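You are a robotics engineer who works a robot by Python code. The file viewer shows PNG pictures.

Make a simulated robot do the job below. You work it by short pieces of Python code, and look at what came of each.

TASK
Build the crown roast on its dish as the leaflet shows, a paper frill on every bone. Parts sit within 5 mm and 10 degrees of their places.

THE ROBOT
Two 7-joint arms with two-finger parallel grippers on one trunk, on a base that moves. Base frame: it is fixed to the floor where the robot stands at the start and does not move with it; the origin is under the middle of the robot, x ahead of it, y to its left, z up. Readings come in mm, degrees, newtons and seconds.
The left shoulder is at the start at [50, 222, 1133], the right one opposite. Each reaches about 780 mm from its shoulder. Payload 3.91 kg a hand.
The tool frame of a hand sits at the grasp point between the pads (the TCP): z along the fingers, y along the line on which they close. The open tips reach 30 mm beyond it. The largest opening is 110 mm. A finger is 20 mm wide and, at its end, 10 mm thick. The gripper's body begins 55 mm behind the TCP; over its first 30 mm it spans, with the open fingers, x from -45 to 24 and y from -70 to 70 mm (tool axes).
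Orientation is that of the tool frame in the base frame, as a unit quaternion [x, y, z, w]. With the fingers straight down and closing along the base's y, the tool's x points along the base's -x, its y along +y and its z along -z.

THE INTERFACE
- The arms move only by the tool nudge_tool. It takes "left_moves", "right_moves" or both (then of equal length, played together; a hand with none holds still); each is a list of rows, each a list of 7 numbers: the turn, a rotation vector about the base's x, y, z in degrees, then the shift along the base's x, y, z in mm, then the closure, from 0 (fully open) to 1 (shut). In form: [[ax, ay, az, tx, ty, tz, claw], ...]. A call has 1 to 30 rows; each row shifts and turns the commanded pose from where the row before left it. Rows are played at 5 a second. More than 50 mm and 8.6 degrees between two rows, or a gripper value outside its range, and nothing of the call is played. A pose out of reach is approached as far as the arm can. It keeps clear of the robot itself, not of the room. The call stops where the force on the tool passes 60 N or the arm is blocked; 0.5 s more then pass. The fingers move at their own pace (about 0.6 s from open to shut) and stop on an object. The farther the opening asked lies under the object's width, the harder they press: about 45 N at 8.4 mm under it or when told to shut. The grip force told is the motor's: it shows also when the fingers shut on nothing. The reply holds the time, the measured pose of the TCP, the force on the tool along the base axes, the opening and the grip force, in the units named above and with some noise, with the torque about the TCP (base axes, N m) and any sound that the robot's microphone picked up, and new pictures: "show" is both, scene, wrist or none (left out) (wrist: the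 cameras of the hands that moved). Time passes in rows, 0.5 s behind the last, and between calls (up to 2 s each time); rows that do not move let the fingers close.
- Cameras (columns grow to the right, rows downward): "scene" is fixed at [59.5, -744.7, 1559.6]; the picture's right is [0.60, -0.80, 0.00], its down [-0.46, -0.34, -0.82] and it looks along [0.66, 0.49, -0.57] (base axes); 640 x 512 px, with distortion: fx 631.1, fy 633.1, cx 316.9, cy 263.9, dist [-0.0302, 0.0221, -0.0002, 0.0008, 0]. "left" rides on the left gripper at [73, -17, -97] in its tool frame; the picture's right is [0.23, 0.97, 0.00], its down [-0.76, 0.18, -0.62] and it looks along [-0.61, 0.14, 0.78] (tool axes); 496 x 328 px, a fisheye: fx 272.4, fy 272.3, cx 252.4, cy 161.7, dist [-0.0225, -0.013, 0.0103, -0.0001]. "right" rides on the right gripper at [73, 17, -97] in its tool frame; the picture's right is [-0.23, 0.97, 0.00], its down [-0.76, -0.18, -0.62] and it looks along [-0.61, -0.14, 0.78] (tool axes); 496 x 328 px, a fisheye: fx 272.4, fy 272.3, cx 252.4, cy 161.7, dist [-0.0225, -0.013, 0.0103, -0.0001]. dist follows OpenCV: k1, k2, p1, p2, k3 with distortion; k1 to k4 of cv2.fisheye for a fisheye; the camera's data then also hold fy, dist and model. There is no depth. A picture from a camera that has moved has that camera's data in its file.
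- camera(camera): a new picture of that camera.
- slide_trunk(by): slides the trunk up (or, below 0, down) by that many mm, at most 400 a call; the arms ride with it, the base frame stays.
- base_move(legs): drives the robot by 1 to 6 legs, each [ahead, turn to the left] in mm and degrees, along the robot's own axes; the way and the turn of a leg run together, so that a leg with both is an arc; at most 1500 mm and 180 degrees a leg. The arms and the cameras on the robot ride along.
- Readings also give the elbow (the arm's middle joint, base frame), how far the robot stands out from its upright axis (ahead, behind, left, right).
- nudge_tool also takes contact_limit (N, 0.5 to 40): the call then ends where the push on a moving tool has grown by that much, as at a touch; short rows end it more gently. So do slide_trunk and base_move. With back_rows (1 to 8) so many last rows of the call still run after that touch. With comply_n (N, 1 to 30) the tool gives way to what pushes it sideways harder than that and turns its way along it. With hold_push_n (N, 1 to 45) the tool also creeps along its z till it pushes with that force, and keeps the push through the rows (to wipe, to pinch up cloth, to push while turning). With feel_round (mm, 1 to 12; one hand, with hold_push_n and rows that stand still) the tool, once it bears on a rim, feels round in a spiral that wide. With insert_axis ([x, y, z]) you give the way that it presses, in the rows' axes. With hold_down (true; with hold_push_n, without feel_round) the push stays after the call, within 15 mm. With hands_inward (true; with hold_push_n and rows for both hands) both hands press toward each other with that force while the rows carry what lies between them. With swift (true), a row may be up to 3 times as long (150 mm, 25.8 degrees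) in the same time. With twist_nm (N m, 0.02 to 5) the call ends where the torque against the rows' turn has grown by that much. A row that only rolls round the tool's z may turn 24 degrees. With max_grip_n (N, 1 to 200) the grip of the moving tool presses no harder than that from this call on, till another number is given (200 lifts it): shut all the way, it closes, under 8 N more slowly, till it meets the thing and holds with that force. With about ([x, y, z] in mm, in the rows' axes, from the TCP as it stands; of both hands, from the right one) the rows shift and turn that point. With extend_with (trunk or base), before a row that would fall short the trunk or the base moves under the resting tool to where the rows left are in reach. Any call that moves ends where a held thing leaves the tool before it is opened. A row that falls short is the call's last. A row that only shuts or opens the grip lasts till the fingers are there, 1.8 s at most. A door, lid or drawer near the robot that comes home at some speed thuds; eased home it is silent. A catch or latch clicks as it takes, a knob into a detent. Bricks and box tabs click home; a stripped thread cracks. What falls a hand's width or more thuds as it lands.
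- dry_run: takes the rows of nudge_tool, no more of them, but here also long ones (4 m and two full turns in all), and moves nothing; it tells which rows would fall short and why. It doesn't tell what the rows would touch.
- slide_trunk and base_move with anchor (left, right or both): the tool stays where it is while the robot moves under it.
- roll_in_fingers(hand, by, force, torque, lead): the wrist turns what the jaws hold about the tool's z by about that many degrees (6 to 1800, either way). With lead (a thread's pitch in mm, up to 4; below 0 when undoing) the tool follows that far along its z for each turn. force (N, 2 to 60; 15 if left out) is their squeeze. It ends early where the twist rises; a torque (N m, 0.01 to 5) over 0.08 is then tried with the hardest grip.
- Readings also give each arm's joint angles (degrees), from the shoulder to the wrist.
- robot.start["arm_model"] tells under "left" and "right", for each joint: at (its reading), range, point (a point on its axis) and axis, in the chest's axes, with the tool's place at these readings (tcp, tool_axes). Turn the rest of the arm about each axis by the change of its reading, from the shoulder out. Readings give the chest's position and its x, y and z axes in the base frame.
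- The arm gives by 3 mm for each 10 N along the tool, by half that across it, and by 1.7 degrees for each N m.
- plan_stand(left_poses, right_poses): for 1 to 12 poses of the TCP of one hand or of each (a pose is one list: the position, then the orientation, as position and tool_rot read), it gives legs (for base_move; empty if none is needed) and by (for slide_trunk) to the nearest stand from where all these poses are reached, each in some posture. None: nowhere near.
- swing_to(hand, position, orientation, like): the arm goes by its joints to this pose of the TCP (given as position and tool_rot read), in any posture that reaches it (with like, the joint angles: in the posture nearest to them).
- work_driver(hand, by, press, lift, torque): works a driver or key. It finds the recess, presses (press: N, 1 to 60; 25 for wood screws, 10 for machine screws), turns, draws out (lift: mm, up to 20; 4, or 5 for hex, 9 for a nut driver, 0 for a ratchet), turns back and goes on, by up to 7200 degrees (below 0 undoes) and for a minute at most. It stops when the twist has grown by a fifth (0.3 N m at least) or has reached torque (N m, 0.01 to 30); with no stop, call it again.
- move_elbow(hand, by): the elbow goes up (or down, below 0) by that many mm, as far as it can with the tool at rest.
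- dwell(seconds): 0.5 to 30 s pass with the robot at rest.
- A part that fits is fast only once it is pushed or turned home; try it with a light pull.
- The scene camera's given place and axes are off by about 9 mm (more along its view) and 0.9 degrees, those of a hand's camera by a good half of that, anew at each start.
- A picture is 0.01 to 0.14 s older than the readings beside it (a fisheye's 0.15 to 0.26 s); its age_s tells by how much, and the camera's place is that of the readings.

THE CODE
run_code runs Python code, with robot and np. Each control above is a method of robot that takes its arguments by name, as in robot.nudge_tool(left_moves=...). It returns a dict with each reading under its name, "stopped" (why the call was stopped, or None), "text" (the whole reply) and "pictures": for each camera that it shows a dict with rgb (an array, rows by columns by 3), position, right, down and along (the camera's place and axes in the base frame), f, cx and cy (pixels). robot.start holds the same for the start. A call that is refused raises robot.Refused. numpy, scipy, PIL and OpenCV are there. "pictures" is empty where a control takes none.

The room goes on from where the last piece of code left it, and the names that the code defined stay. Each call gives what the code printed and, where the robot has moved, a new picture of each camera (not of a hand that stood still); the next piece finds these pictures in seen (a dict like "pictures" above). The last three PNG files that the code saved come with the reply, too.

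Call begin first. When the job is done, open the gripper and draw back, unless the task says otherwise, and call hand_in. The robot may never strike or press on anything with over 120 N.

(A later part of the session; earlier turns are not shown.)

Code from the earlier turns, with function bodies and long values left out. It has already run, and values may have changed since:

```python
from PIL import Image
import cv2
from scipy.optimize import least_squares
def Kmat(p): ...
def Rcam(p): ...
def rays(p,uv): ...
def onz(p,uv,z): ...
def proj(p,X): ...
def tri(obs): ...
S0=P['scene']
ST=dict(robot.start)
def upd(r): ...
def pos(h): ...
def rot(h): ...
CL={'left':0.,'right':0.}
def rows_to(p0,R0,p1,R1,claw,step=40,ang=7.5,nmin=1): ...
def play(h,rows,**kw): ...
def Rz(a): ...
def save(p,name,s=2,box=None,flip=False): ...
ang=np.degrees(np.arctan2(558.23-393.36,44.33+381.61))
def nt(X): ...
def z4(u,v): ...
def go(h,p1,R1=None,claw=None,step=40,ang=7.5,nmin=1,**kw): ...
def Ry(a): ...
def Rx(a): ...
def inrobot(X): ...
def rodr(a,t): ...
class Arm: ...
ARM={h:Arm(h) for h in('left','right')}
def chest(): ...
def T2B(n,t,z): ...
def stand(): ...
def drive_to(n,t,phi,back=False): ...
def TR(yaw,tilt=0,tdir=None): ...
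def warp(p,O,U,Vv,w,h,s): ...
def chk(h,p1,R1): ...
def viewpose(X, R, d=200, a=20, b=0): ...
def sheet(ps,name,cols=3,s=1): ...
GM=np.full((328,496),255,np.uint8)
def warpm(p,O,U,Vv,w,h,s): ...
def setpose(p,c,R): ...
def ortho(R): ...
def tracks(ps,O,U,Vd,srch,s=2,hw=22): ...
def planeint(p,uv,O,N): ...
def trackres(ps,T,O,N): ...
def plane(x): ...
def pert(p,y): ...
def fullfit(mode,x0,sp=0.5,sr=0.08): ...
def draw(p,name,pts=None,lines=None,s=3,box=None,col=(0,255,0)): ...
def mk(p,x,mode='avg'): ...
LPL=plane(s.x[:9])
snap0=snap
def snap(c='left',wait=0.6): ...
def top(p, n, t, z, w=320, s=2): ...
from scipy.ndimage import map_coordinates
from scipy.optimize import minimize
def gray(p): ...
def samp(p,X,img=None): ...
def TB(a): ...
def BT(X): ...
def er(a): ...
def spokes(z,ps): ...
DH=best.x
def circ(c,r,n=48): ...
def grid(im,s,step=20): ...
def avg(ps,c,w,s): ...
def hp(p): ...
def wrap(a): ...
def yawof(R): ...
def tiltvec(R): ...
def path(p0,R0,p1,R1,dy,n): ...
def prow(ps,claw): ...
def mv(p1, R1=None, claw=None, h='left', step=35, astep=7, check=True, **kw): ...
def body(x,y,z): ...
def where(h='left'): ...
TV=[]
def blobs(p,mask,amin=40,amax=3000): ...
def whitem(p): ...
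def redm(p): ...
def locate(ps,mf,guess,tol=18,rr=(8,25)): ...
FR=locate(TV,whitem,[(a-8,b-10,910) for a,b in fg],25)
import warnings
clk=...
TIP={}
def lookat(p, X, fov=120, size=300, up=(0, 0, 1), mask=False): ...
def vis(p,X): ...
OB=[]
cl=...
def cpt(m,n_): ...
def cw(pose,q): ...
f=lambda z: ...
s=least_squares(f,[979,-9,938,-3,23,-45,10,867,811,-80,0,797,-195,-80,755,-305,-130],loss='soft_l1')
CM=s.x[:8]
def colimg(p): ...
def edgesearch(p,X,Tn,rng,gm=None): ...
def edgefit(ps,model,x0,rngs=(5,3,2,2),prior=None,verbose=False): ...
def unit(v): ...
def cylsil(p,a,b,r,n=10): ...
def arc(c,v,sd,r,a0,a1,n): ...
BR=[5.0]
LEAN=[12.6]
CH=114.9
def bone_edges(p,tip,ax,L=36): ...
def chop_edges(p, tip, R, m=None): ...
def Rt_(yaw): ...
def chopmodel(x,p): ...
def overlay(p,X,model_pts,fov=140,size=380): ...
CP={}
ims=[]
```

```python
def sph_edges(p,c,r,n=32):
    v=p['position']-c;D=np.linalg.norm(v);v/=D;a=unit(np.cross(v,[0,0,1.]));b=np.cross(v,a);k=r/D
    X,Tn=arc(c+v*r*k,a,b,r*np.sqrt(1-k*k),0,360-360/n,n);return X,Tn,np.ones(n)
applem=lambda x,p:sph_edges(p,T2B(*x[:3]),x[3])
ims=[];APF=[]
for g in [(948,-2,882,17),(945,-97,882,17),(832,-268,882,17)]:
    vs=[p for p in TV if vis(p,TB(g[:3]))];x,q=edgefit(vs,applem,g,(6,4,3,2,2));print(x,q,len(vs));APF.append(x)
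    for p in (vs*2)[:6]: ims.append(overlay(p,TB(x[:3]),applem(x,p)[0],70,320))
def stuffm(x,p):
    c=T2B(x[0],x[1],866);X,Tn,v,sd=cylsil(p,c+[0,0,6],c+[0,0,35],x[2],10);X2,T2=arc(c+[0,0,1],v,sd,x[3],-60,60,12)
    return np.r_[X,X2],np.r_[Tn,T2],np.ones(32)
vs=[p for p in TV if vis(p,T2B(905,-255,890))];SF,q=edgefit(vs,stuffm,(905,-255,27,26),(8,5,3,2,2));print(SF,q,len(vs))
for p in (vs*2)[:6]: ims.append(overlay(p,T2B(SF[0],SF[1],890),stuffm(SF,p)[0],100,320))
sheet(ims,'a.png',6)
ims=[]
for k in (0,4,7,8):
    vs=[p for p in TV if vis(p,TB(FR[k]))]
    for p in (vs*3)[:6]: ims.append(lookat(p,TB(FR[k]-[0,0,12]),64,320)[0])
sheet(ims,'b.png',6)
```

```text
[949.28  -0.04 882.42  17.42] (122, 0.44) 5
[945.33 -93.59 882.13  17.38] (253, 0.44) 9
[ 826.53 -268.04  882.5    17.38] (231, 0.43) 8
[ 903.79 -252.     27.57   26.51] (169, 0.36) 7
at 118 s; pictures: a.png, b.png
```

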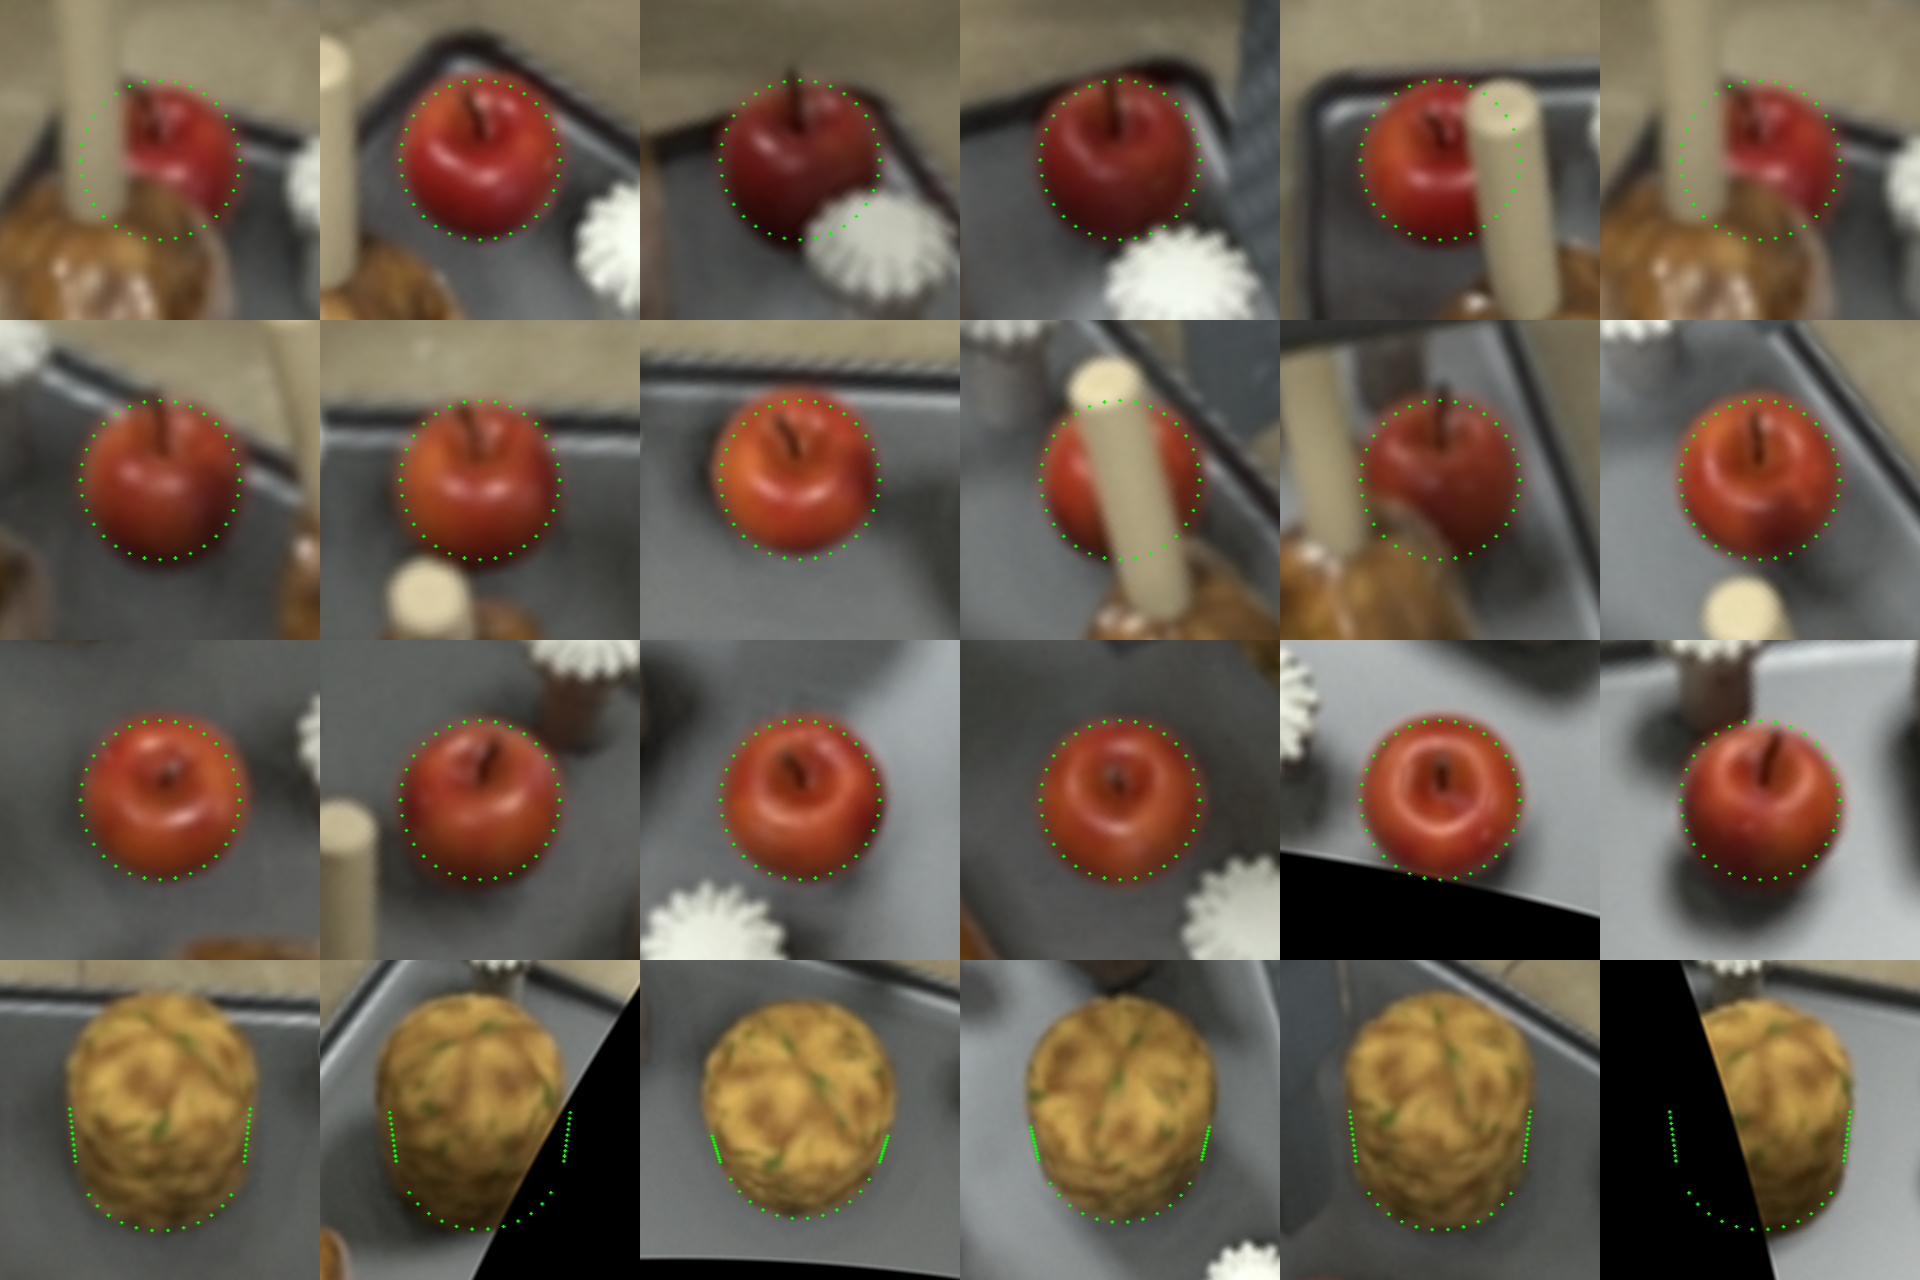

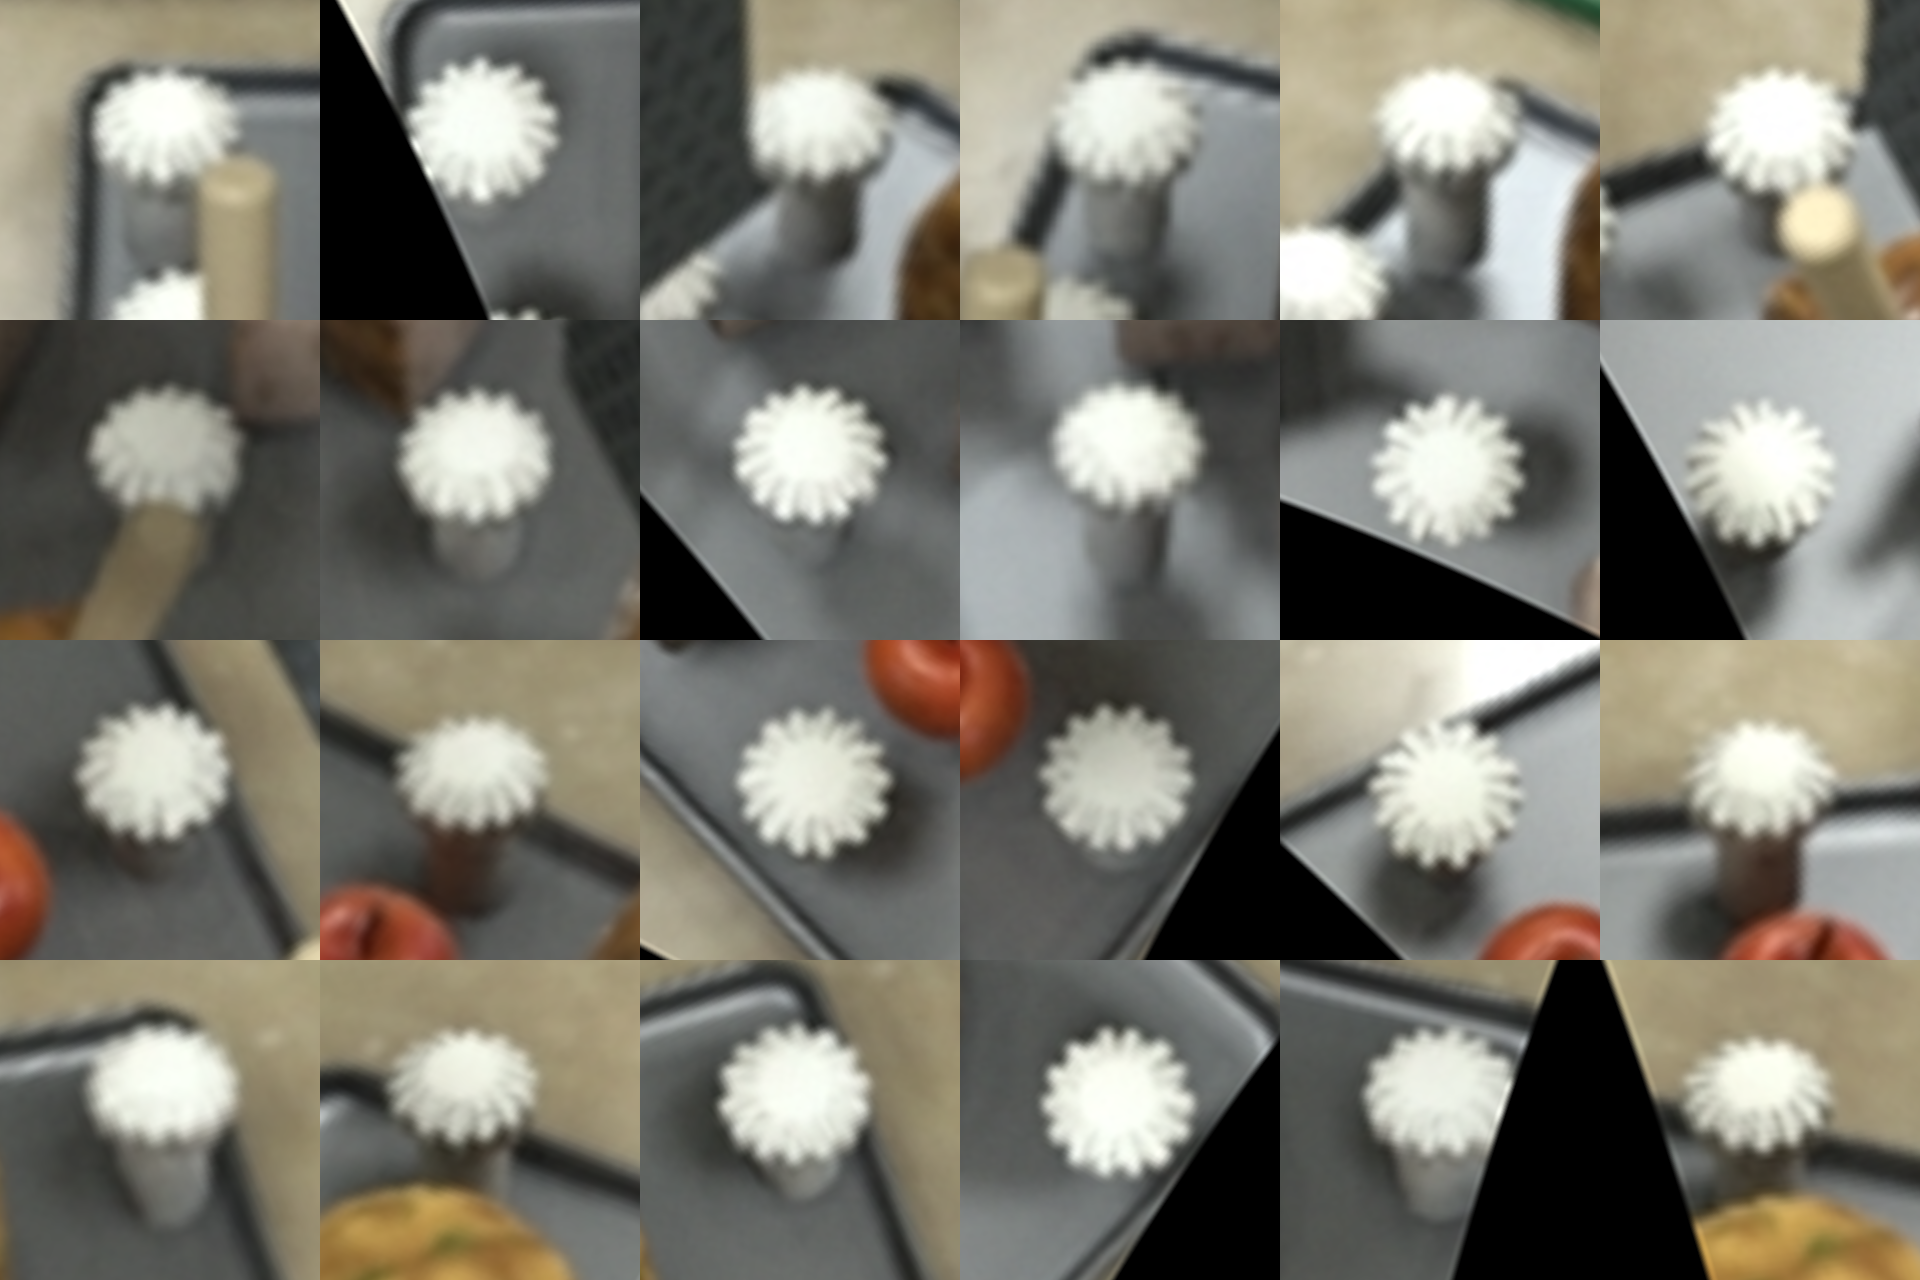

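```python
def frillm(x,p):
    c=T2B(x[0],x[1],x[2]);X,Tn=arc(c,np.array([1.,0,0]),np.array([0,1.,0]),x[3],0,348,30);return X,Tn,np.ones(30)
FRF=[]
for g in FR:
    vs=[p for p in TV if vis(p,TB(g))];x,q=edgefit(vs,frillm,[g[0],g[1],901,13.5],(5,4,3,2),prior=[100,100,1,0.3]);print(x,q);FRF.append(x)
def cylpts(c,r,z0,z1,n=16):
    return np.array([[c[0]+r*np.cos(a),c[1]+r*np.sin(a),z] for z in np.linspace(z0,z1,max(2,int((z1-z0)/6)+1)) for a in np.linspace(0,2*np.pi,n,endpoint=False)])
def choppts(x,dz=0):
    q=[]
    for z,k in [(866,1),(880,1.03),(895,1.05),(910,1.05),(922,.85),(932,.5)]:
        P_=np.array([(-7,-24.5),(-7,24.5),(-49,12),(-49,-12)],float);c=np.array([-18,0]);P_=c+(P_-c)*k
        for i in range(4):
            for s in np.linspace(0,1,7)[:-1]: q.append([*(P_[i]+(P_[(i+1)%4]-P_[i])*s),z+dz])
    for s in np.linspace(0,50,11):
        for a in np.arange(8)*np.pi/4: q.append([-s*.218+5*np.cos(a),5*np.sin(a),980.4+dz-s*.976+(1 if s==0 else 0)])
    return cw(x,np.array(q))
OBS={}
for k,x in CP.items(): OBS[k]=choppts(x)
for i,x in enumerate(FRF): OBS['f%d'%i]=TB(np.r_[cylpts(x,15,893,908),cylpts(x,9,866,893)])
for i,x in enumerate(APF): OBS['a%d'%i]=TB(np.r_[cylpts(x,17.5,872,893),cylpts(x,8,893,903)])
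OBS['st']=TB(cylpts(SF,28,866,926,24))
OBS['wall']=TB(np.array([(1025,t,z) for t in np.arange(-450,700,10) for z in np.arange(870,1300,10)],float))
OBS['leaf']=np.array([LPL[0]+a*LPL[1]+b*LPL[2] for a in np.arange(-5,445,10) for b in np.arange(-5,315,10)])
rim=[(n,t,877) for n in np.arange(676,976,5) for t in(-338,28)]+[(n,t,877) for n in(676,974) for t in np.arange(-338,28,5)]
OBS['rim']=TB(np.array(rim,float))
def boxes(w):
    B=[]
    for s in(-1,1):
        for z0,z1,th,hx in[(5,30,10,10),(-15,5,15,11),(-55,-15,21,13)]:
            a,b=sorted([s*w/2,s*(w/2+th)]);B.append(([-hx,a,z0],[hx,b,z1]))
    B+=[([-45,-70,-85],[24,70,-55]),([-55,-70,-140],[50,70,-85]),([42,-45,-135],[100,12,-72]),([-52,-52,-240],[52,52,-140])]
    return np.array(B,float)
def clear(p,R,w,skip=(),up=0,full=False):
    B=boxes(w);res={};Rm=R.as_matrix()
    for k,Q in OBS.items():
        if k in skip: continue
        q=(Q-p)@Rm;q=q[np.linalg.norm(q+[0,0,80],axis=1)<230]
        if not len(q): continue
        d=np.maximum(B[None,:,0]-q[:,None],q[:,None]-B[None,:,1]);dd=np.where((d>0).any(2),np.linalg.norm(np.maximum(d,0),axis=2),d.max(2))
        i=np.unravel_index(dd.argmin(),dd.shape);res[k]=(round(float(dd[i]),1),int(i[1]))
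    o=sorted(res.items(),key=lambda a:a[1]);return o[:3] if full else o[0][1][0]
def iktest(p,R,h='left'):
    c,A=chest();best=(None,1e9)
    for j7 in(-120,0,120):
        q,e=ARM[h].ik(A.T@(p-c),A.T@R.as_matrix(),[70,90,-65,90,-90,90,j7])
        if e<best[1]: best=(q,e)
        if e<0.5: break
    return best
for yaw in range(-90,271,30): print('st',yaw,clear(T2B(SF[0],SF[1],922),TR(yaw),75,('st',),full=True))
for i,x in enumerate(APF):
    res=[]
    for yaw in range(0,360,15):
        for tilt,td in [(0,0)]+[(t,d) for t in(10,20,30) for d in range(0,360,45)]:
            R=TR(yaw,tilt,td);p=TB(x[:3])-R.apply([0,0,22]);res.append((clear(p,R,46,('a%d'%i,'rim')),yaw,tilt,td))
    for tl in(0,10,20,30):
        b=sorted([r_ for r_ in res if r_[2]==tl],reverse=True)[:4];print(i,b)
```

```text
[703.32  -5.49 900.14  13.67] (147, 0.44)
[705.84 -56.52 899.84  13.68] (101, 0.47)
[819.72 -28.83 899.62  13.78] (198, 0.45)
[944.14 -45.52 899.89  13.84] (188, 0.45)
[ 854.81 -160.65  900.32   13.72] (196, 0.48)
[ 696.8  -165.56  899.89   13.64] (157, 0.42)
[ 703.68 -282.93  901.19   13.62] (111, 0.45)
[ 829.15 -311.39  899.64   13.62] (199, 0.52)
[ 926.86 -316.24  900.16   13.84] (177, 0.52)
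st -90 [('F', (13.5, 8)), ('a2', (13.6, 0)), ('rim', (27.2, 3))]
st -60 [('a2', (13.6, 0)), ('G', (18.9, 8)), ('rim', (28.4, 3))]
st -30 [('F', (11.7, 4)), ('G', (19.9, 8)), ('f8', (27.2, 0))]
st 0 [('f8', (6.6, 0)), ('F', (8.7, 4)), ('f4', (40.3, 4))]
st 30 [('f8', (4.8, 0)), ('F', (21.0, 6)), ('f4', (37.3, 4))]
st 60 [('f8', (19.4, 0)), ('a2', (26.5, 3)), ('rim', (28.4, 0))]
st 90 [('a2', (13.6, 3)), ('rim', (27.2, 0)), ('G', (33.1, 6))]
st 120 [('a2', (13.6, 3)), ('rim', (28.4, 0)), ('f7', (28.8, 4))]
st 150 [('F', (11.7, 1)), ('wall', (12.5, 8)), ('f8', (27.2, 3))]
st 180 [('f8', (6.6, 3)), ('F', (8.7, 1)), ('wall', (21.2, 8))]
st 210 [('f8', (4.8, 3)), ('F', (23.8, 0)), ('wall', (28.7, 8))]
st 240 [('F', (12.6, 8)), ('f8', (19.4, 3)), ('a2', (26.5, 0))]
st 270 [('F', (13.5, 8)), ('a2', (13.6, 0)), ('rim', (27.2, 3))]
0 [(-4.4, 30, 0, 0), (-4.6, 330, 0, 0), (-5.0, 15, 0, 0), (-6.4, 0, 0, 0)]
0 [(3.6, 60, 10, 315), (0.3, 315, 10, 45), (-0.4, 45, 10, 315), (-2.1, 30, 10, 0)]
0 [(2.3, 75, 20, 315), (0.2, 30, 20, 315), (-0.4, 60, 20, 315), (-0.6, 45, 20, 315)]
0 [(0.3, 270, 30, 90), (-0.6, 45, 30, 315), (-0.7, 105, 30, 315), (-1.9, 30, 30, 315)]
1 [(7.7, 90, 0, 0), (0.9, 255, 0, 0), (0.1, 105, 0, 0), (-1.7, 75, 0, 0)]
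1 [(9.7, 90, 10, 270), (3.1, 105, 10, 315), (3.0, 90, 10, 315), (1.6, 120, 10, 315)]
1 [(-1.2, 105, 20, 270), (-2.6, 120, 20, 315), (-2.6, 90, 20, 315), (-2.8, 105, 20, 315)]
1 [(-5.7, 30, 30, 90), (-5.7, 15, 30, 90), (-5.7, 0, 30, 90), (-6.3, 45, 30, 90)]
2 [(4.8, 240, 0, 0), (2.1, 225, 0, 0), (2.0, 120, 0, 0), (1.5, 90, 0, 0)]
2 [(7.5, 240, 10, 180), (6.0, 135, 10, 225), (5.7, 240, 10, 135), (5.5, 75, 10, 135)]
2 [(8.3, 240, 20, 135), (8.3, 60, 20, 135), (6.5, 225, 20, 180), (4.9, 45, 20, 180)]
2 [(8.5, 240, 30, 135), (5.7, 255, 30, 135), (4.5, 60, 30, 135), (3.7, 75, 30, 135)]
at 118 s; pictures: none, as the robot has not moved
```

```python
so=[(298,195),(542,65),(485,230),(558,212),(270,333),(790,232),(655,417),(540,517),(783,673)]
Xs=[T2B(*CP[k][:2],980.4) for k in 'ABCDEFGHI']+[T2B(*DH[:3]),TB(DH[:3]*[1,1,0]+114*er(167.5)+[0,0,873.5]),TB(DH[:3]*[1,1,0]+114*er(-72.5)+[0,0,873.5]),TB(APF[2][:3])]
Us=[np.array(z4(u+.5,v+.5))-.5 for u,v in so]+[np.array([90+578.5/6,170+345.5/6])-.5,np.array([90+232.5/6,170+444.5/6])-.5,np.array([90+817.5/6,170+508.5/6])-.5,np.array(z4(830,722))-.5]
s=least_squares(lambda y:np.r_[(proj(pert(S0,y),Xs)-Us).ravel()/0.5,y/np.array([9,9,9,.9,.9,.9])],np.zeros(6));SY=s.x;print(SY,s.fun[:-6].std()*.5)
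def scene(): 
    p=robot.camera(camera='scene')['pictures']['scene'];return pert(dict(p),SY)
def boxlines(B,p,R):
    L=[]
    for lo,hi in B:
        for a in range(3):
            for i in(0,1):
                for j in(0,1):
                    q=np.array([lo,hi]);b,c=[k for k in range(3) if k!=a];q[:,b]=[lo,hi][i][b];q[:,c]=[lo,hi][j][c];L.append(p+R.apply(q))
    return L
ims=[]
for yaw in(233,143):
    mv(T2B(800,-220,1080),TR(yaw));upd(robot.dwell(seconds=.5));ps=scene();u=proj(ps,pos('left')+[0,0,80])[0];bx=(u[0]-100,u[1]-120,u[0]+100,u[1]+110)
    a=draw(ps,None,None,boxlines(boxes(110),pos('left'),rot('left')),4,bx);ims.append(a[:900,:790]);where()
sheet(ims,'a.png',2)
```

```text
[  6.61   7.03 -13.42   0.47   0.19   0.26] 0.5327871091981603
left [ 799.98 -218.13 1079.7 ] yaw -126.9 tilt 0.1 w 110.2 gf 0.0 F [-0.2, 0.2, -0.5] q [65.5, 95.2, -55.6, 101.0, -85.9, 99.3, 119.7]
left [ 800.81 -220.28 1080.3 ] yaw 143.1 tilt 0.3 w 110.2 gf 0.0 F [0.1, -1.6, -0.2] q [64.4, 94.9, -54.1, 100.7, -85.7, 99.6, 29.7]
at 124 s; pictures: scene, left, a.png
```

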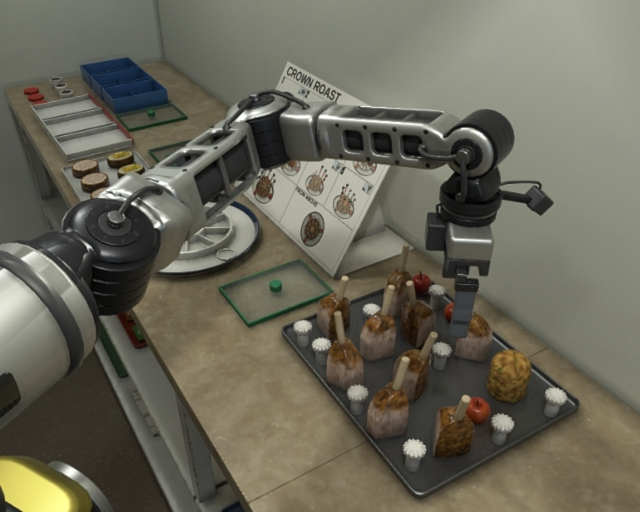

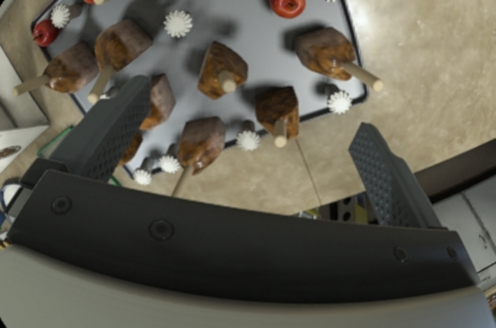

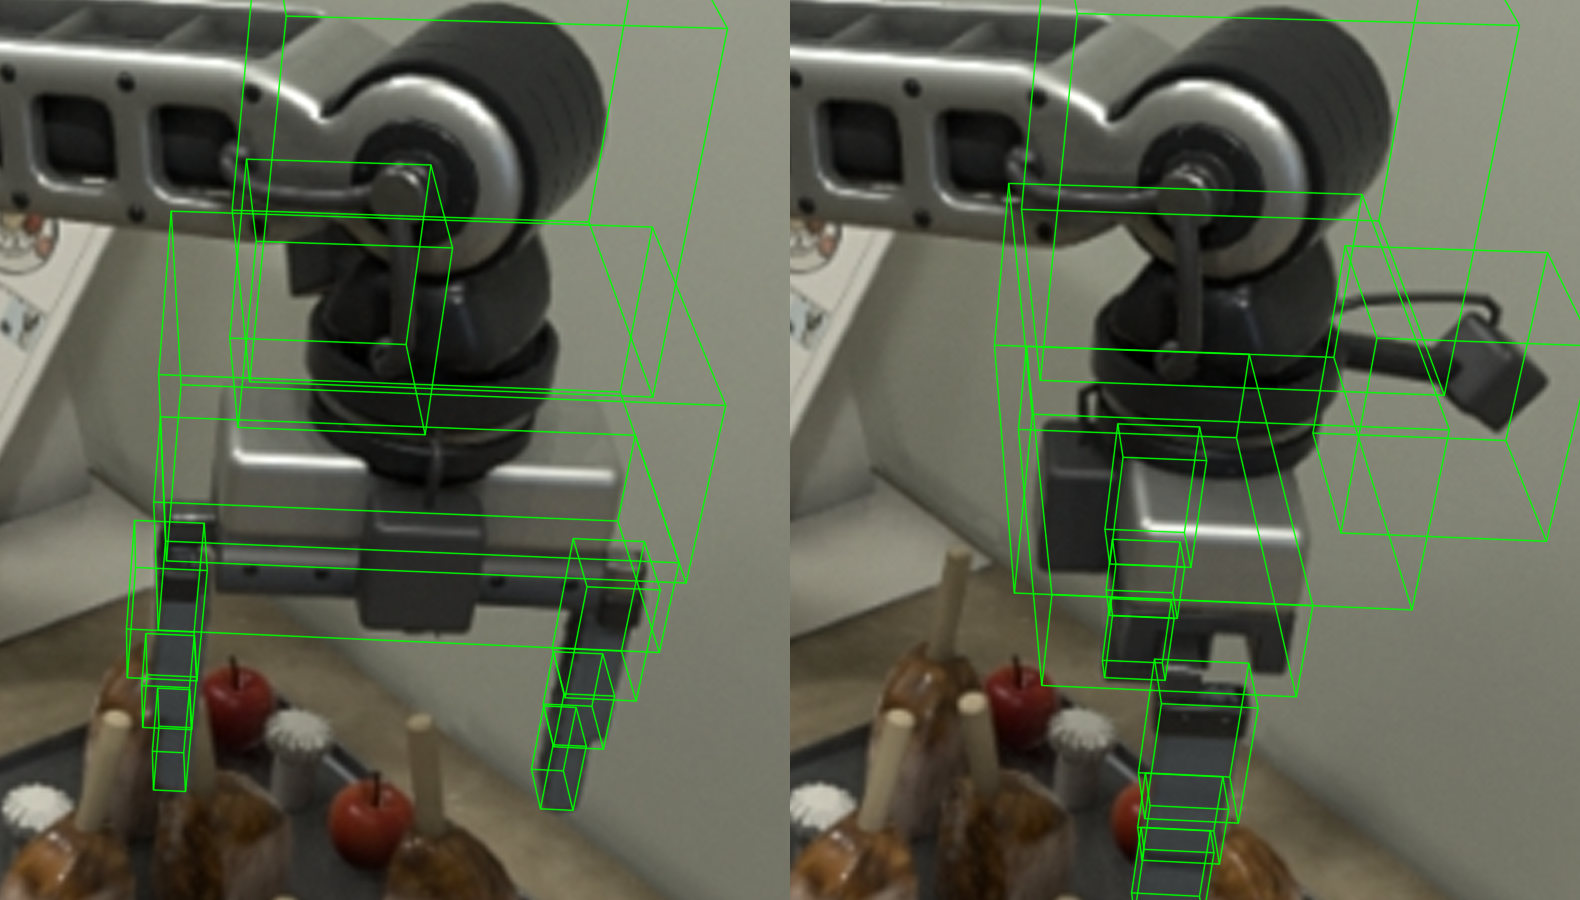

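```python
def boxes(w):
    B=[]
    for s in(-1,1):
        for z0,z1,th,hx in[(5,30,10,10),(-15,5,15,11),(-65,-15,16,13)]:
            a,b=sorted([s*w/2,s*(w/2+th)]);B.append(([-hx,a,z0],[hx,b,z1]))
    B+=[([-25,-58,-105],[25,58,-55]),([-46,-20,-110],[-24,20,-55]),([35,-35,-135],[100,2,-85]),([-52,-52,-240],[52,52,-140]),([-38,-38,-150],[38,38,-95])]
    return np.array(B,float)
for i,x in enumerate(APF):
    res=[]
    for yaw in range(0,360,10):
        for tilt,td in [(0,0)]+[(t,d) for t in(5,10) for d in range(0,360,45)]:
            R=TR(yaw,tilt,td);p=TB(x[:3])-R.apply([0,0,22]);res.append((clear(p,R,45,('a%d'%i,'rim')),yaw,tilt,td))
    for tl in(0,5,10):
        b=sorted([r_ for r_ in res if r_[2]==tl],reverse=True)[:5];print(i,b)
def W2C(w): return float(np.clip(1-w/110.2,0,1))
def fine(p1,R1=None,h='left',n=2,tol=0.6,**kw):
    # small corrections from the measured pose
    for i in range(n):
        e=np.array(p1)-pos(h);rv=(R1*rot(h).inv()).as_rotvec(degrees=True) if R1 is not None else np.zeros(3)
        if np.linalg.norm(e)<tol and np.linalg.norm(rv)<0.25: break
        upd(robot.nudge_tool(**{h+'_moves':[list(map(float,np.r_[rv,e,CL[h]])),[0]*6+[CL[h]]]},**kw))
    return BT(pos(h)-p1)
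R=TR(65);print(clear(T2B(SF[0],SF[1],922),R,75,('st',),full=True))
mv(T2B(SF[0],SF[1],1040),R,claw=W2C(76));where()
mv(T2B(SF[0],SF[1],990));print(fine(T2B(SF[0],SF[1],990),R))
p=snap();x,q=edgefit(TV+[p]*3,stuffm,SF,(3,2,2));print(x,q,edgefit([p],stuffm,SF,(3,2,2),prior=[10,10,.1,.1]))
Image.fromarray(overlay(p,T2B(SF[0],SF[1],900),stuffm(SF,p)[0],140,700)).save('a.png');where()
```

```text
0 [(4.4, 230, 0, 0), (4.4, 50, 0, 0), (4.3, 40, 0, 0), (1.7, 30, 0, 0), (0.7, 220, 0, 0)]
0 [(7.0, 40, 5, 315), (5.2, 50, 5, 315), (4.7, 240, 5, 270), (4.7, 60, 5, 270), (2.7, 310, 5, 90)]
0 [(6.8, 250, 10, 270), (6.8, 70, 10, 270), (6.0, 50, 10, 315), (5.5, 40, 10, 315), (4.7, 60, 10, 270)]
1 [(13.4, 80, 0, 0), (12.5, 90, 0, 0), (12.3, 70, 0, 0), (11.6, 100, 0, 0), (9.3, 240, 0, 0)]
1 [(13.8, 80, 5, 90), (13.1, 80, 5, 270), (12.6, 260, 5, 270), (12.6, 70, 5, 90), (12.5, 90, 5, 270)]
1 [(12.6, 260, 10, 270), (12.6, 80, 10, 270), (12.5, 90, 10, 270), (12.3, 110, 10, 270), (11.5, 250, 10, 270)]
2 [(7.6, 310, 0, 0), (7.6, 130, 0, 0), (5.6, 230, 0, 0), (5.6, 50, 0, 0), (4.8, 240, 0, 0)]
2 [(8.7, 310, 5, 225), (8.7, 130, 5, 225), (7.5, 310, 5, 180), (7.5, 130, 5, 270), (7.5, 130, 5, 180)]
2 [(7.8, 240, 10, 180), (7.8, 230, 10, 225), (7.8, 60, 10, 180), (7.8, 50, 10, 225), (7.7, 230, 10, 180)]
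[('a2', (22.9, 3)), ('f8', (23.5, 0)), ('rim', (27.4, 0))]
left [ 905.06 -250.27 1038.4 ] yaw 64.7 tilt 0.2 w 76.0 gf 0.0 F [0.1, 0.2, -0.6] q [66.4, 76.3, -55.1, 68.2, -99.5, 99.1, -66.1]
[-0.49  1.04  1.1 ]
[ 905.07 -251.22   27.74   27.  ] (291, 0.44) (array([ 905.13, -251.57,   27.57,   26.52]), (32, 0.22))
left [ 903.46 -251.1   991.  ] yaw 65.3 tilt 0.1 w 76.0 gf 0.0 F [-0.7, 0.3, 0.0] q [61.4, 76.2, -57.0, 68.1, -97.9, 92.4, -65.1]
at 130 s; pictures: scene, left, a.png
```

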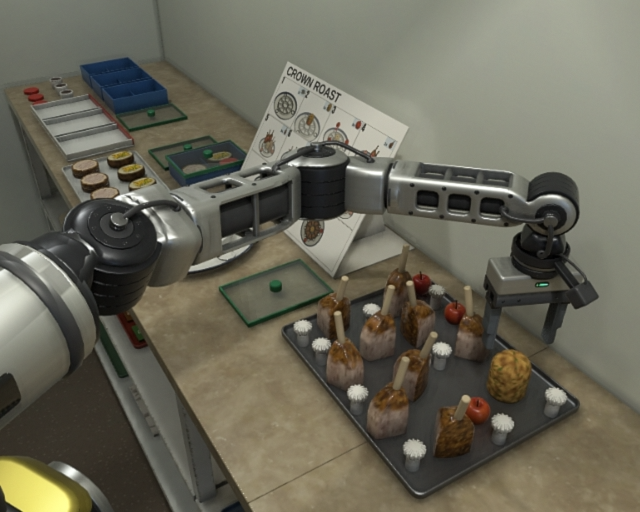

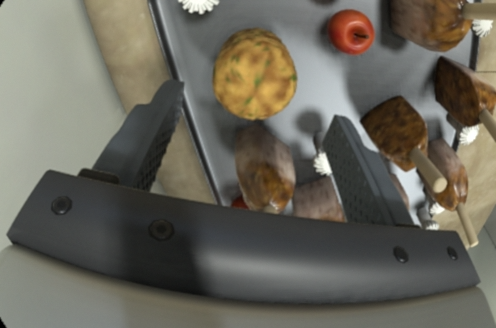

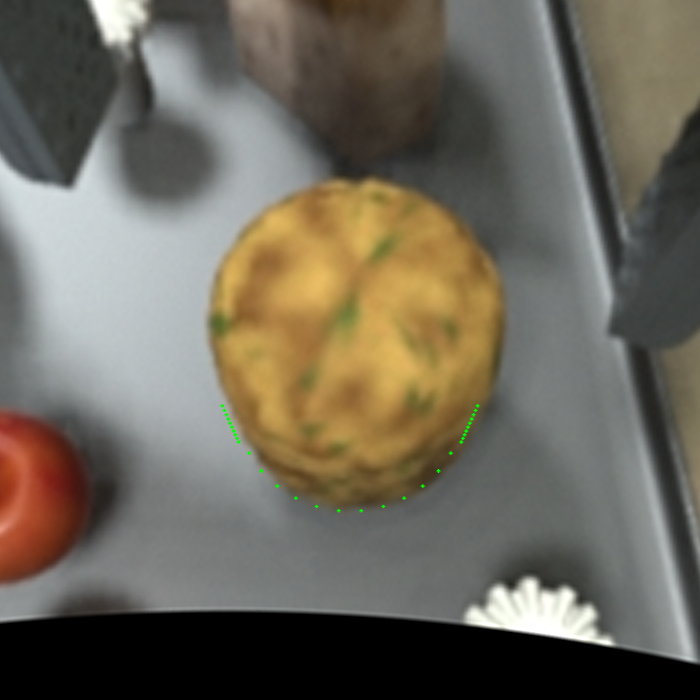

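```python
def ecc(g0,g):
    W=np.eye(2,3,dtype=np.float32);cv2.findTransformECC(g0,g,W,cv2.MOTION_TRANSLATION);return W[:,2]
def tp_(p): return cv2.cvtColor(warp(p,T2B(925,-232,922),T2B(0,-1,0),T2B(-1,0,0),40,40,4),cv2.COLOR_RGB2GRAY).astype(np.float32)
p0=snap();t0=pos('left');c0=robot.camera(camera='left')['pictures']['left']['position'];g0=tp_(p0);cum=np.zeros(3)
for d in [(0,0,0),(.5,0,0),(.5,0,0),(.5,0,0),(.5,0,0),(-1,0,0),(-1,0,0),(0,1,0),(0,1,0),(0,-2,0),(0,0,0)]:
    upd(robot.nudge_tool(left_moves=[[0,0,0,*map(float,TB(d)),CL['left']]]));cum+=d
    p=snap0();e=ecc(g0,tp_(setpose(p,p0['position'],Rcam(p0))))/4
    print(cum,'img',np.array([e[1],e[0]]),'tcp',BT(pos('left')-t0),'cam',BT(p['position']-c0))
```

```text
[0. 0. 0.] img [0.03 0.04] tcp [0. 0. 0.] cam [-0.04  0.09  0.  ]
[0.5 0.  0. ] img [0.04 0.07] tcp [0.06 0.13 0.  ] cam [0.06 0.13 0.  ]
[1. 0. 0.] img [0.86 0.1 ] tcp [ 1.74 -0.61 -0.9 ] cam [ 0.42  1.13 -1.1 ]
[1.5 0.  0. ] img [1.45 1.17] tcp [1.13 0.97 0.3 ] cam [ 0.09  1.43 -0.7 ]
[2. 0. 0.] img [2.39 0.69] tcp [ 2.25 -1.38 -0.7 ] cam [ 0.3   1.72 -0.2 ]
[1. 0. 0.] img [1.66 0.84] tcp [ 1.56 -0.15 -0.3 ] cam [-0.31  1.92 -0.3 ]
[0. 0. 0.] img [0.24 0.69] tcp [0.64 0.57 0.2 ] cam [-1.05  0.77  0.1 ]
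[0. 1. 0.] img [0.83 1.77] tcp [1.03 0.4  0.3 ] cam [ 0.73  2.   -0.6 ]
[0. 2. 0.] img [0.48 3.26] tcp [ 1.19  1.64 -0.6 ] cam [-0.67  3.39  0.6 ]
[0. 0. 0.] img [-0.61  1.42] tcp [0.24 0.2  1.3 ] cam [-0.87  2.24 -0.4 ]
[0. 0. 0.] img [-0.62  1.44] tcp [0.24 0.2  1.3 ] cam [-0.9   2.33 -0.5 ]
at 142 s; pictures: scene
```

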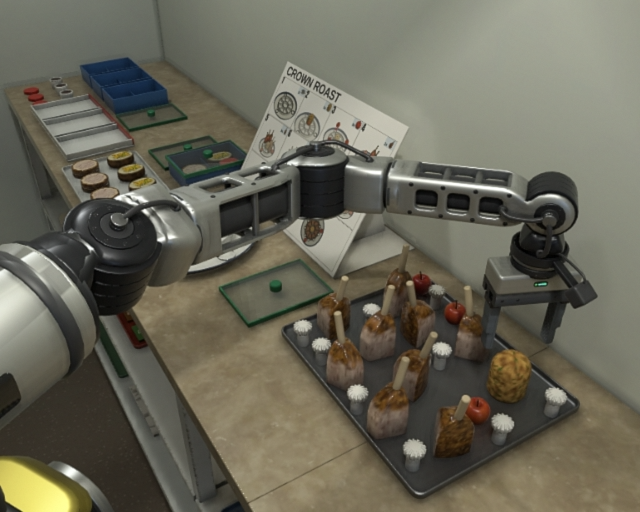

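```python
def grip(w,n=None,h='left',rows=1):
    CL[h]=W2C(w);kw={} if n is None else dict(max_grip_n=n)
    r=upd(robot.nudge_tool(**{h+'_moves':[[0]*6+[CL[h]]]*rows},**kw));return r
def force(h='left',s=1.0): upd(robot.dwell(seconds=s));return BT(ST[h+'_force'])
def shift(d,h='left',step=20,**kw):
    d=TB(d);n=int(max(1,np.ceil(np.linalg.norm(d)/step)));return play(h,[[0,0,0,*map(float,d/n),CL[h]]]*n,**kw)
r=mv(T2B(904.8,-251.5,922),R,step=15,contact_limit=6);where()
pb=snap();print(force())
grip(0,12,rows=3);print(force());where();pg=snap()
shift((0,0,25),step=8);print(force());where();pl=snap()
sheet([pb,pg,pl],'a.png',3,1.3)
```

```text
left [ 904.09 -252.47  919.8 ] yaw 65.2 tilt 0.3 w 76.0 gf 0.1 F [0.1, 0.4, -0.6] q [53.7, 73.6, -59.3, 64.5, -96.8, 82.1, -66.3]
[-0.09  0.5  -0.1 ]
[0.19 0.07 0.3 ]
left [ 904.24 -252.3   920.1 ] yaw 65.2 tilt 0.5 w 55.8 gf 10.0 F [0.2, 0.0, 0.3] q [53.6, 73.7, -59.1, 64.4, -96.3, 82.0, -66.6]
[-0.32 -0.55 -1.6 ]
left [ 905.77 -252.36  944.8 ] yaw 65.2 tilt 0.5 w 55.8 gf 9.3 F [-0.5, -0.4, -1.6] q [55.9, 74.9, -58.1, 65.9, -96.7, 85.5, -66.2]
at 154 s; pictures: scene, left, a.png
```

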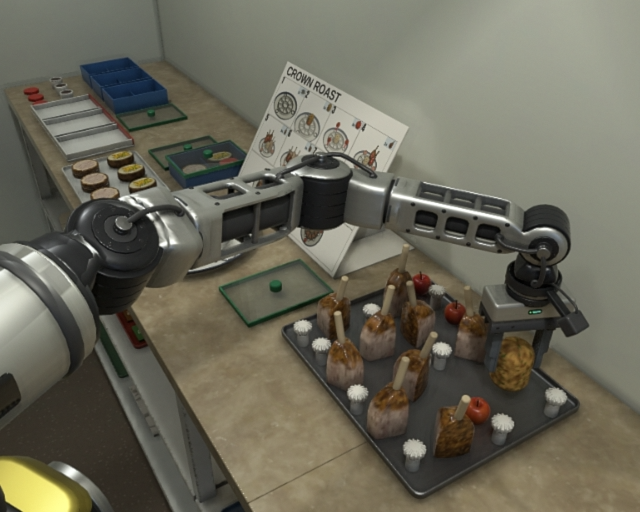

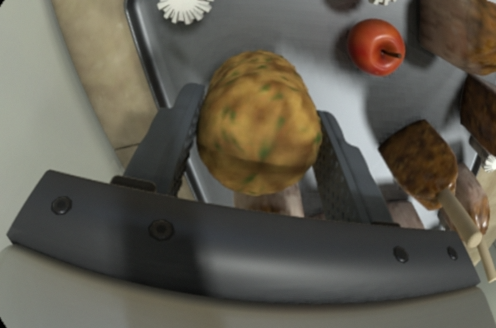

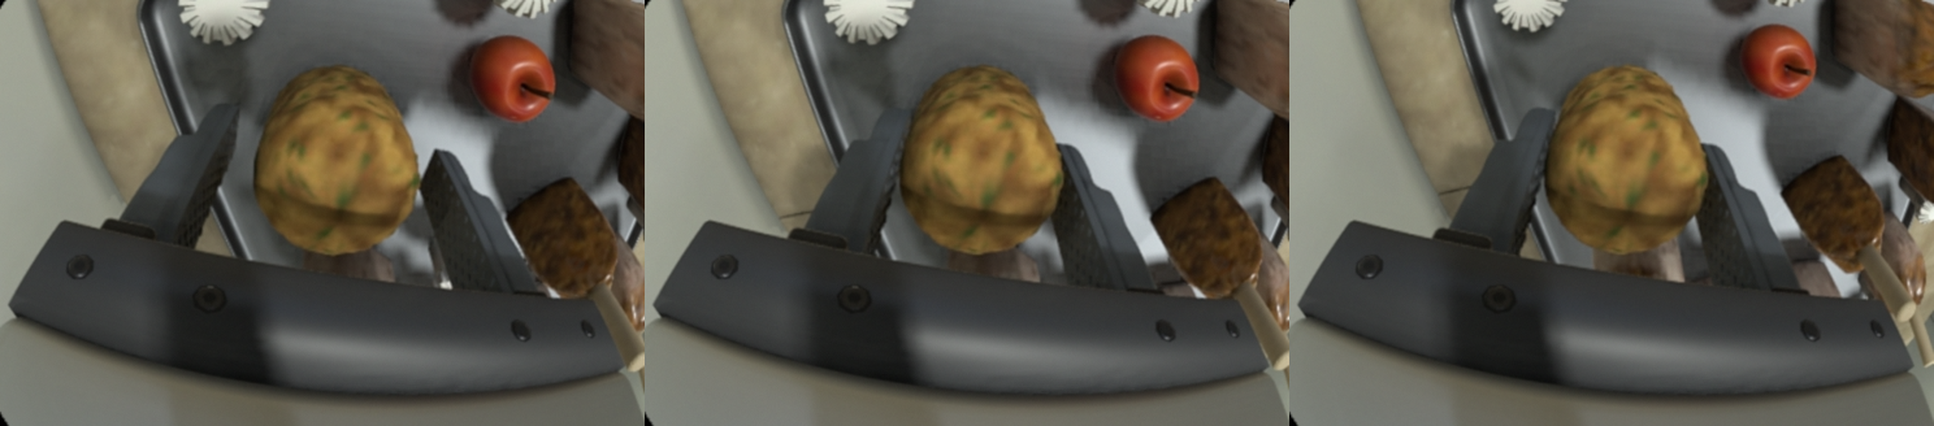

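```python
STUFF_DZ=920-866
def carry(yaw=None):
    q=pos('left');q[2]=max(q[2],1095)
    if q[2]-pos('left')[2]>5: mv(q)
    mv(body(370,330,1110),None if yaw is None else TR(yaw))
def to_dish(): drive_to(195,150,-35,back=True)
def to_tray(): drive_to(195,-190,-60)
carry(40);to_dish();where()
def dishfit(p,gm=None):
    def sp(y):
        A=y[2]+40*np.arange(9);rr=np.linspace(44,82,14)
        C=(np.array([y[0],y[1],DH[2]])+er(A)[:,None]*rr[None,:,None]).reshape(-1,3);Tn=np.repeat(er(A+90),14,0)
        v1,_=samp(p,TB(C+0.8*Tn));v2,_=samp(p,TB(C-0.8*Tn));a,_=samp(p,TB(C+2.6*Tn));b,_=samp(p,TB(C-2.6*Tn));return v1+v2-a-b,TB(C)
    C=sp(DH[[0,1,3]])[1];uv=proj(p,C);m=map_coordinates(GM if gm is None else gm,[uv[:,1],uv[:,0]],order=0)>0
    s=minimize(lambda y:-(sp(y)[0]*m).sum(),DH[[0,1,3]],method='Nelder-Mead',options=dict(initial_simplex=DH[[0,1,3]]+np.r_[np.zeros((1,3)),np.eye(3)*1]));return s.x-DH[[0,1,3]],int(m.sum()),round(-s.fun/max(1,m.sum()))
R=TR(65);mv(T2B(DH[0],DH[1],1000),R);where();p=snap()
gm=GM.copy();cv2.fillPoly(gm,[np.array([(120,200),(170,80),(220,45),(290,45),(345,110),(400,230)])],0);print(dishfit(p,gm))
def dishlines():
    L=[TB(circ(DH[:3],r_)) for r_ in(30,36,87)]+[TB(DH[:3]+np.array([36,50,70,87])[:,None]*er(DH[3]+40*k)) for k in range(9)];return L
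draw(p,'a.png',None,dishlines(),3,(50,0,450,230));
```

```text
legs [[0.0, -29.53630743579049], [-337.7185141744681, 0.0], [0.0, 54.30857111187959]] stand [194.85 147.91 -34.94]
left [ 687.35  206.65 1109.5 ] yaw 64.8 tilt 0.4 w 55.8 gf 9.6 F [-0.6, -0.4, -0.6] q [76.7, 71.1, -55.1, 114.7, -84.7, 111.8, -37.0]
left [666.08 395.4  998.1 ] yaw 64.7 tilt 0.2 w 55.8 gf 10.0 F [-0.3, 0.6, -1.7] q [64.7, 112.1, -76.3, 121.9, -87.1, 76.8, -69.7]
(array([-1.05, -0.79,  0.01]), 50, 127)
at 166 s; pictures: scene, right, left, a.png
```

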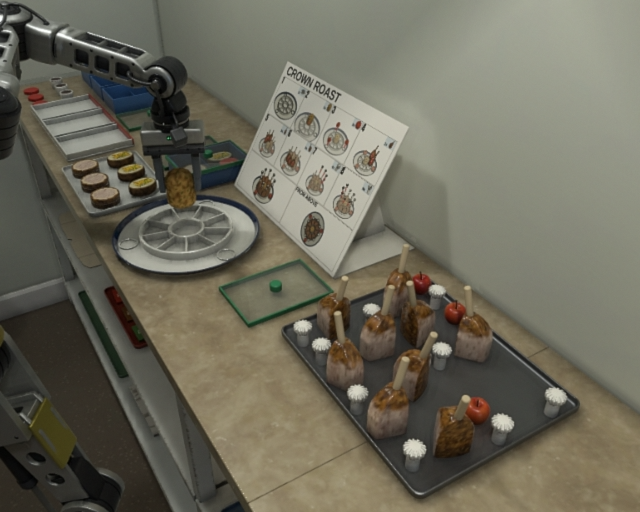

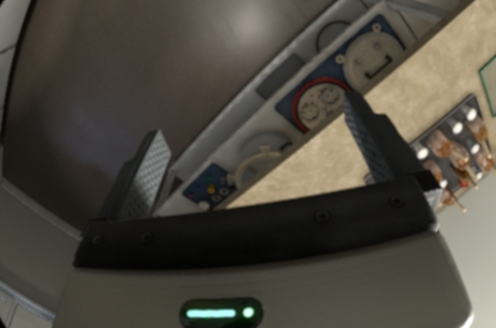

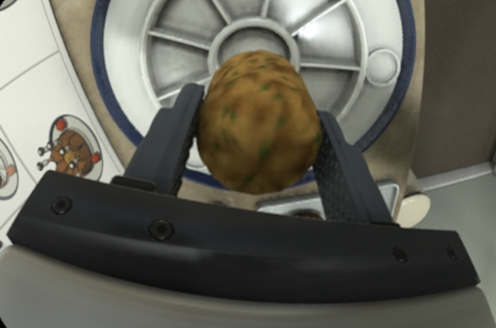

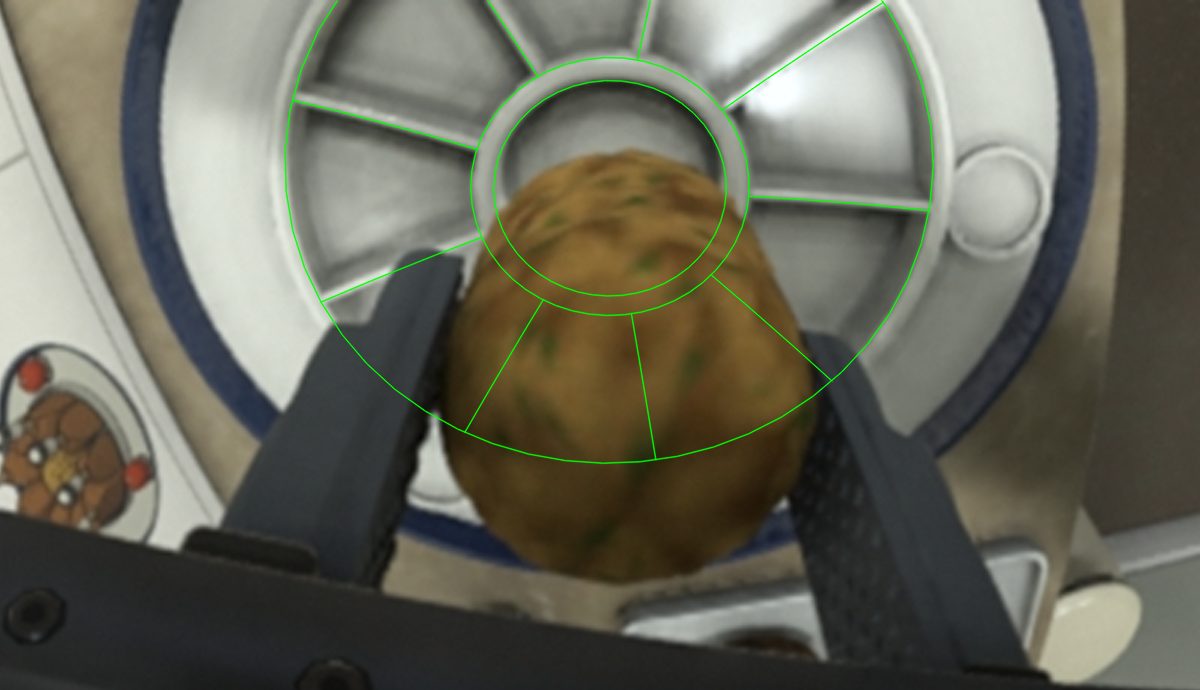

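```python
def stuff_inhand(p):
    z0=p['tp'][2]-STUFF_DZ
    def m(x,p):
        c=T2B(x[0],x[1],z0);X,Tn,v,sd=cylsil(p,c+[0,0,4],c+[0,0,20],27.7,6);X2,T2=arc(c+[0,0,1],v,sd,27,-60,60,20)
        return np.r_[X,X2],np.r_[Tn,T2],np.ones(32)
    x,q=edgefit([p],m,nt(p['tp']),(4,3,2));return x-nt(p['tp']),q,m(x,p)[0]
o,q,X=stuff_inhand(p);print(o,q)
mv(T2B(DH[0]-o[0],DH[1]-o[1],946),R,step=15);p=snap();o2,q,X=stuff_inhand(p);d=dishfit(p,gm);print(o2,q,d,BT(p['tp']))
print('offset from cup',nt(p['tp'])+o2-DH[:2]-d[0][:2])
draw(p,'a.png',X,dishlines(),3,(50,0,450,230));
```

```text
[0.03 0.51] (32, 0.37)
[-0.22  0.34] (32, 0.41) (array([-0.75, -0.71,  0.15]), 51, 137) [668.6  396.57 948.65]
offset from cup [1.31 2.34]
at 168 s; pictures: scene, left, a.png
```

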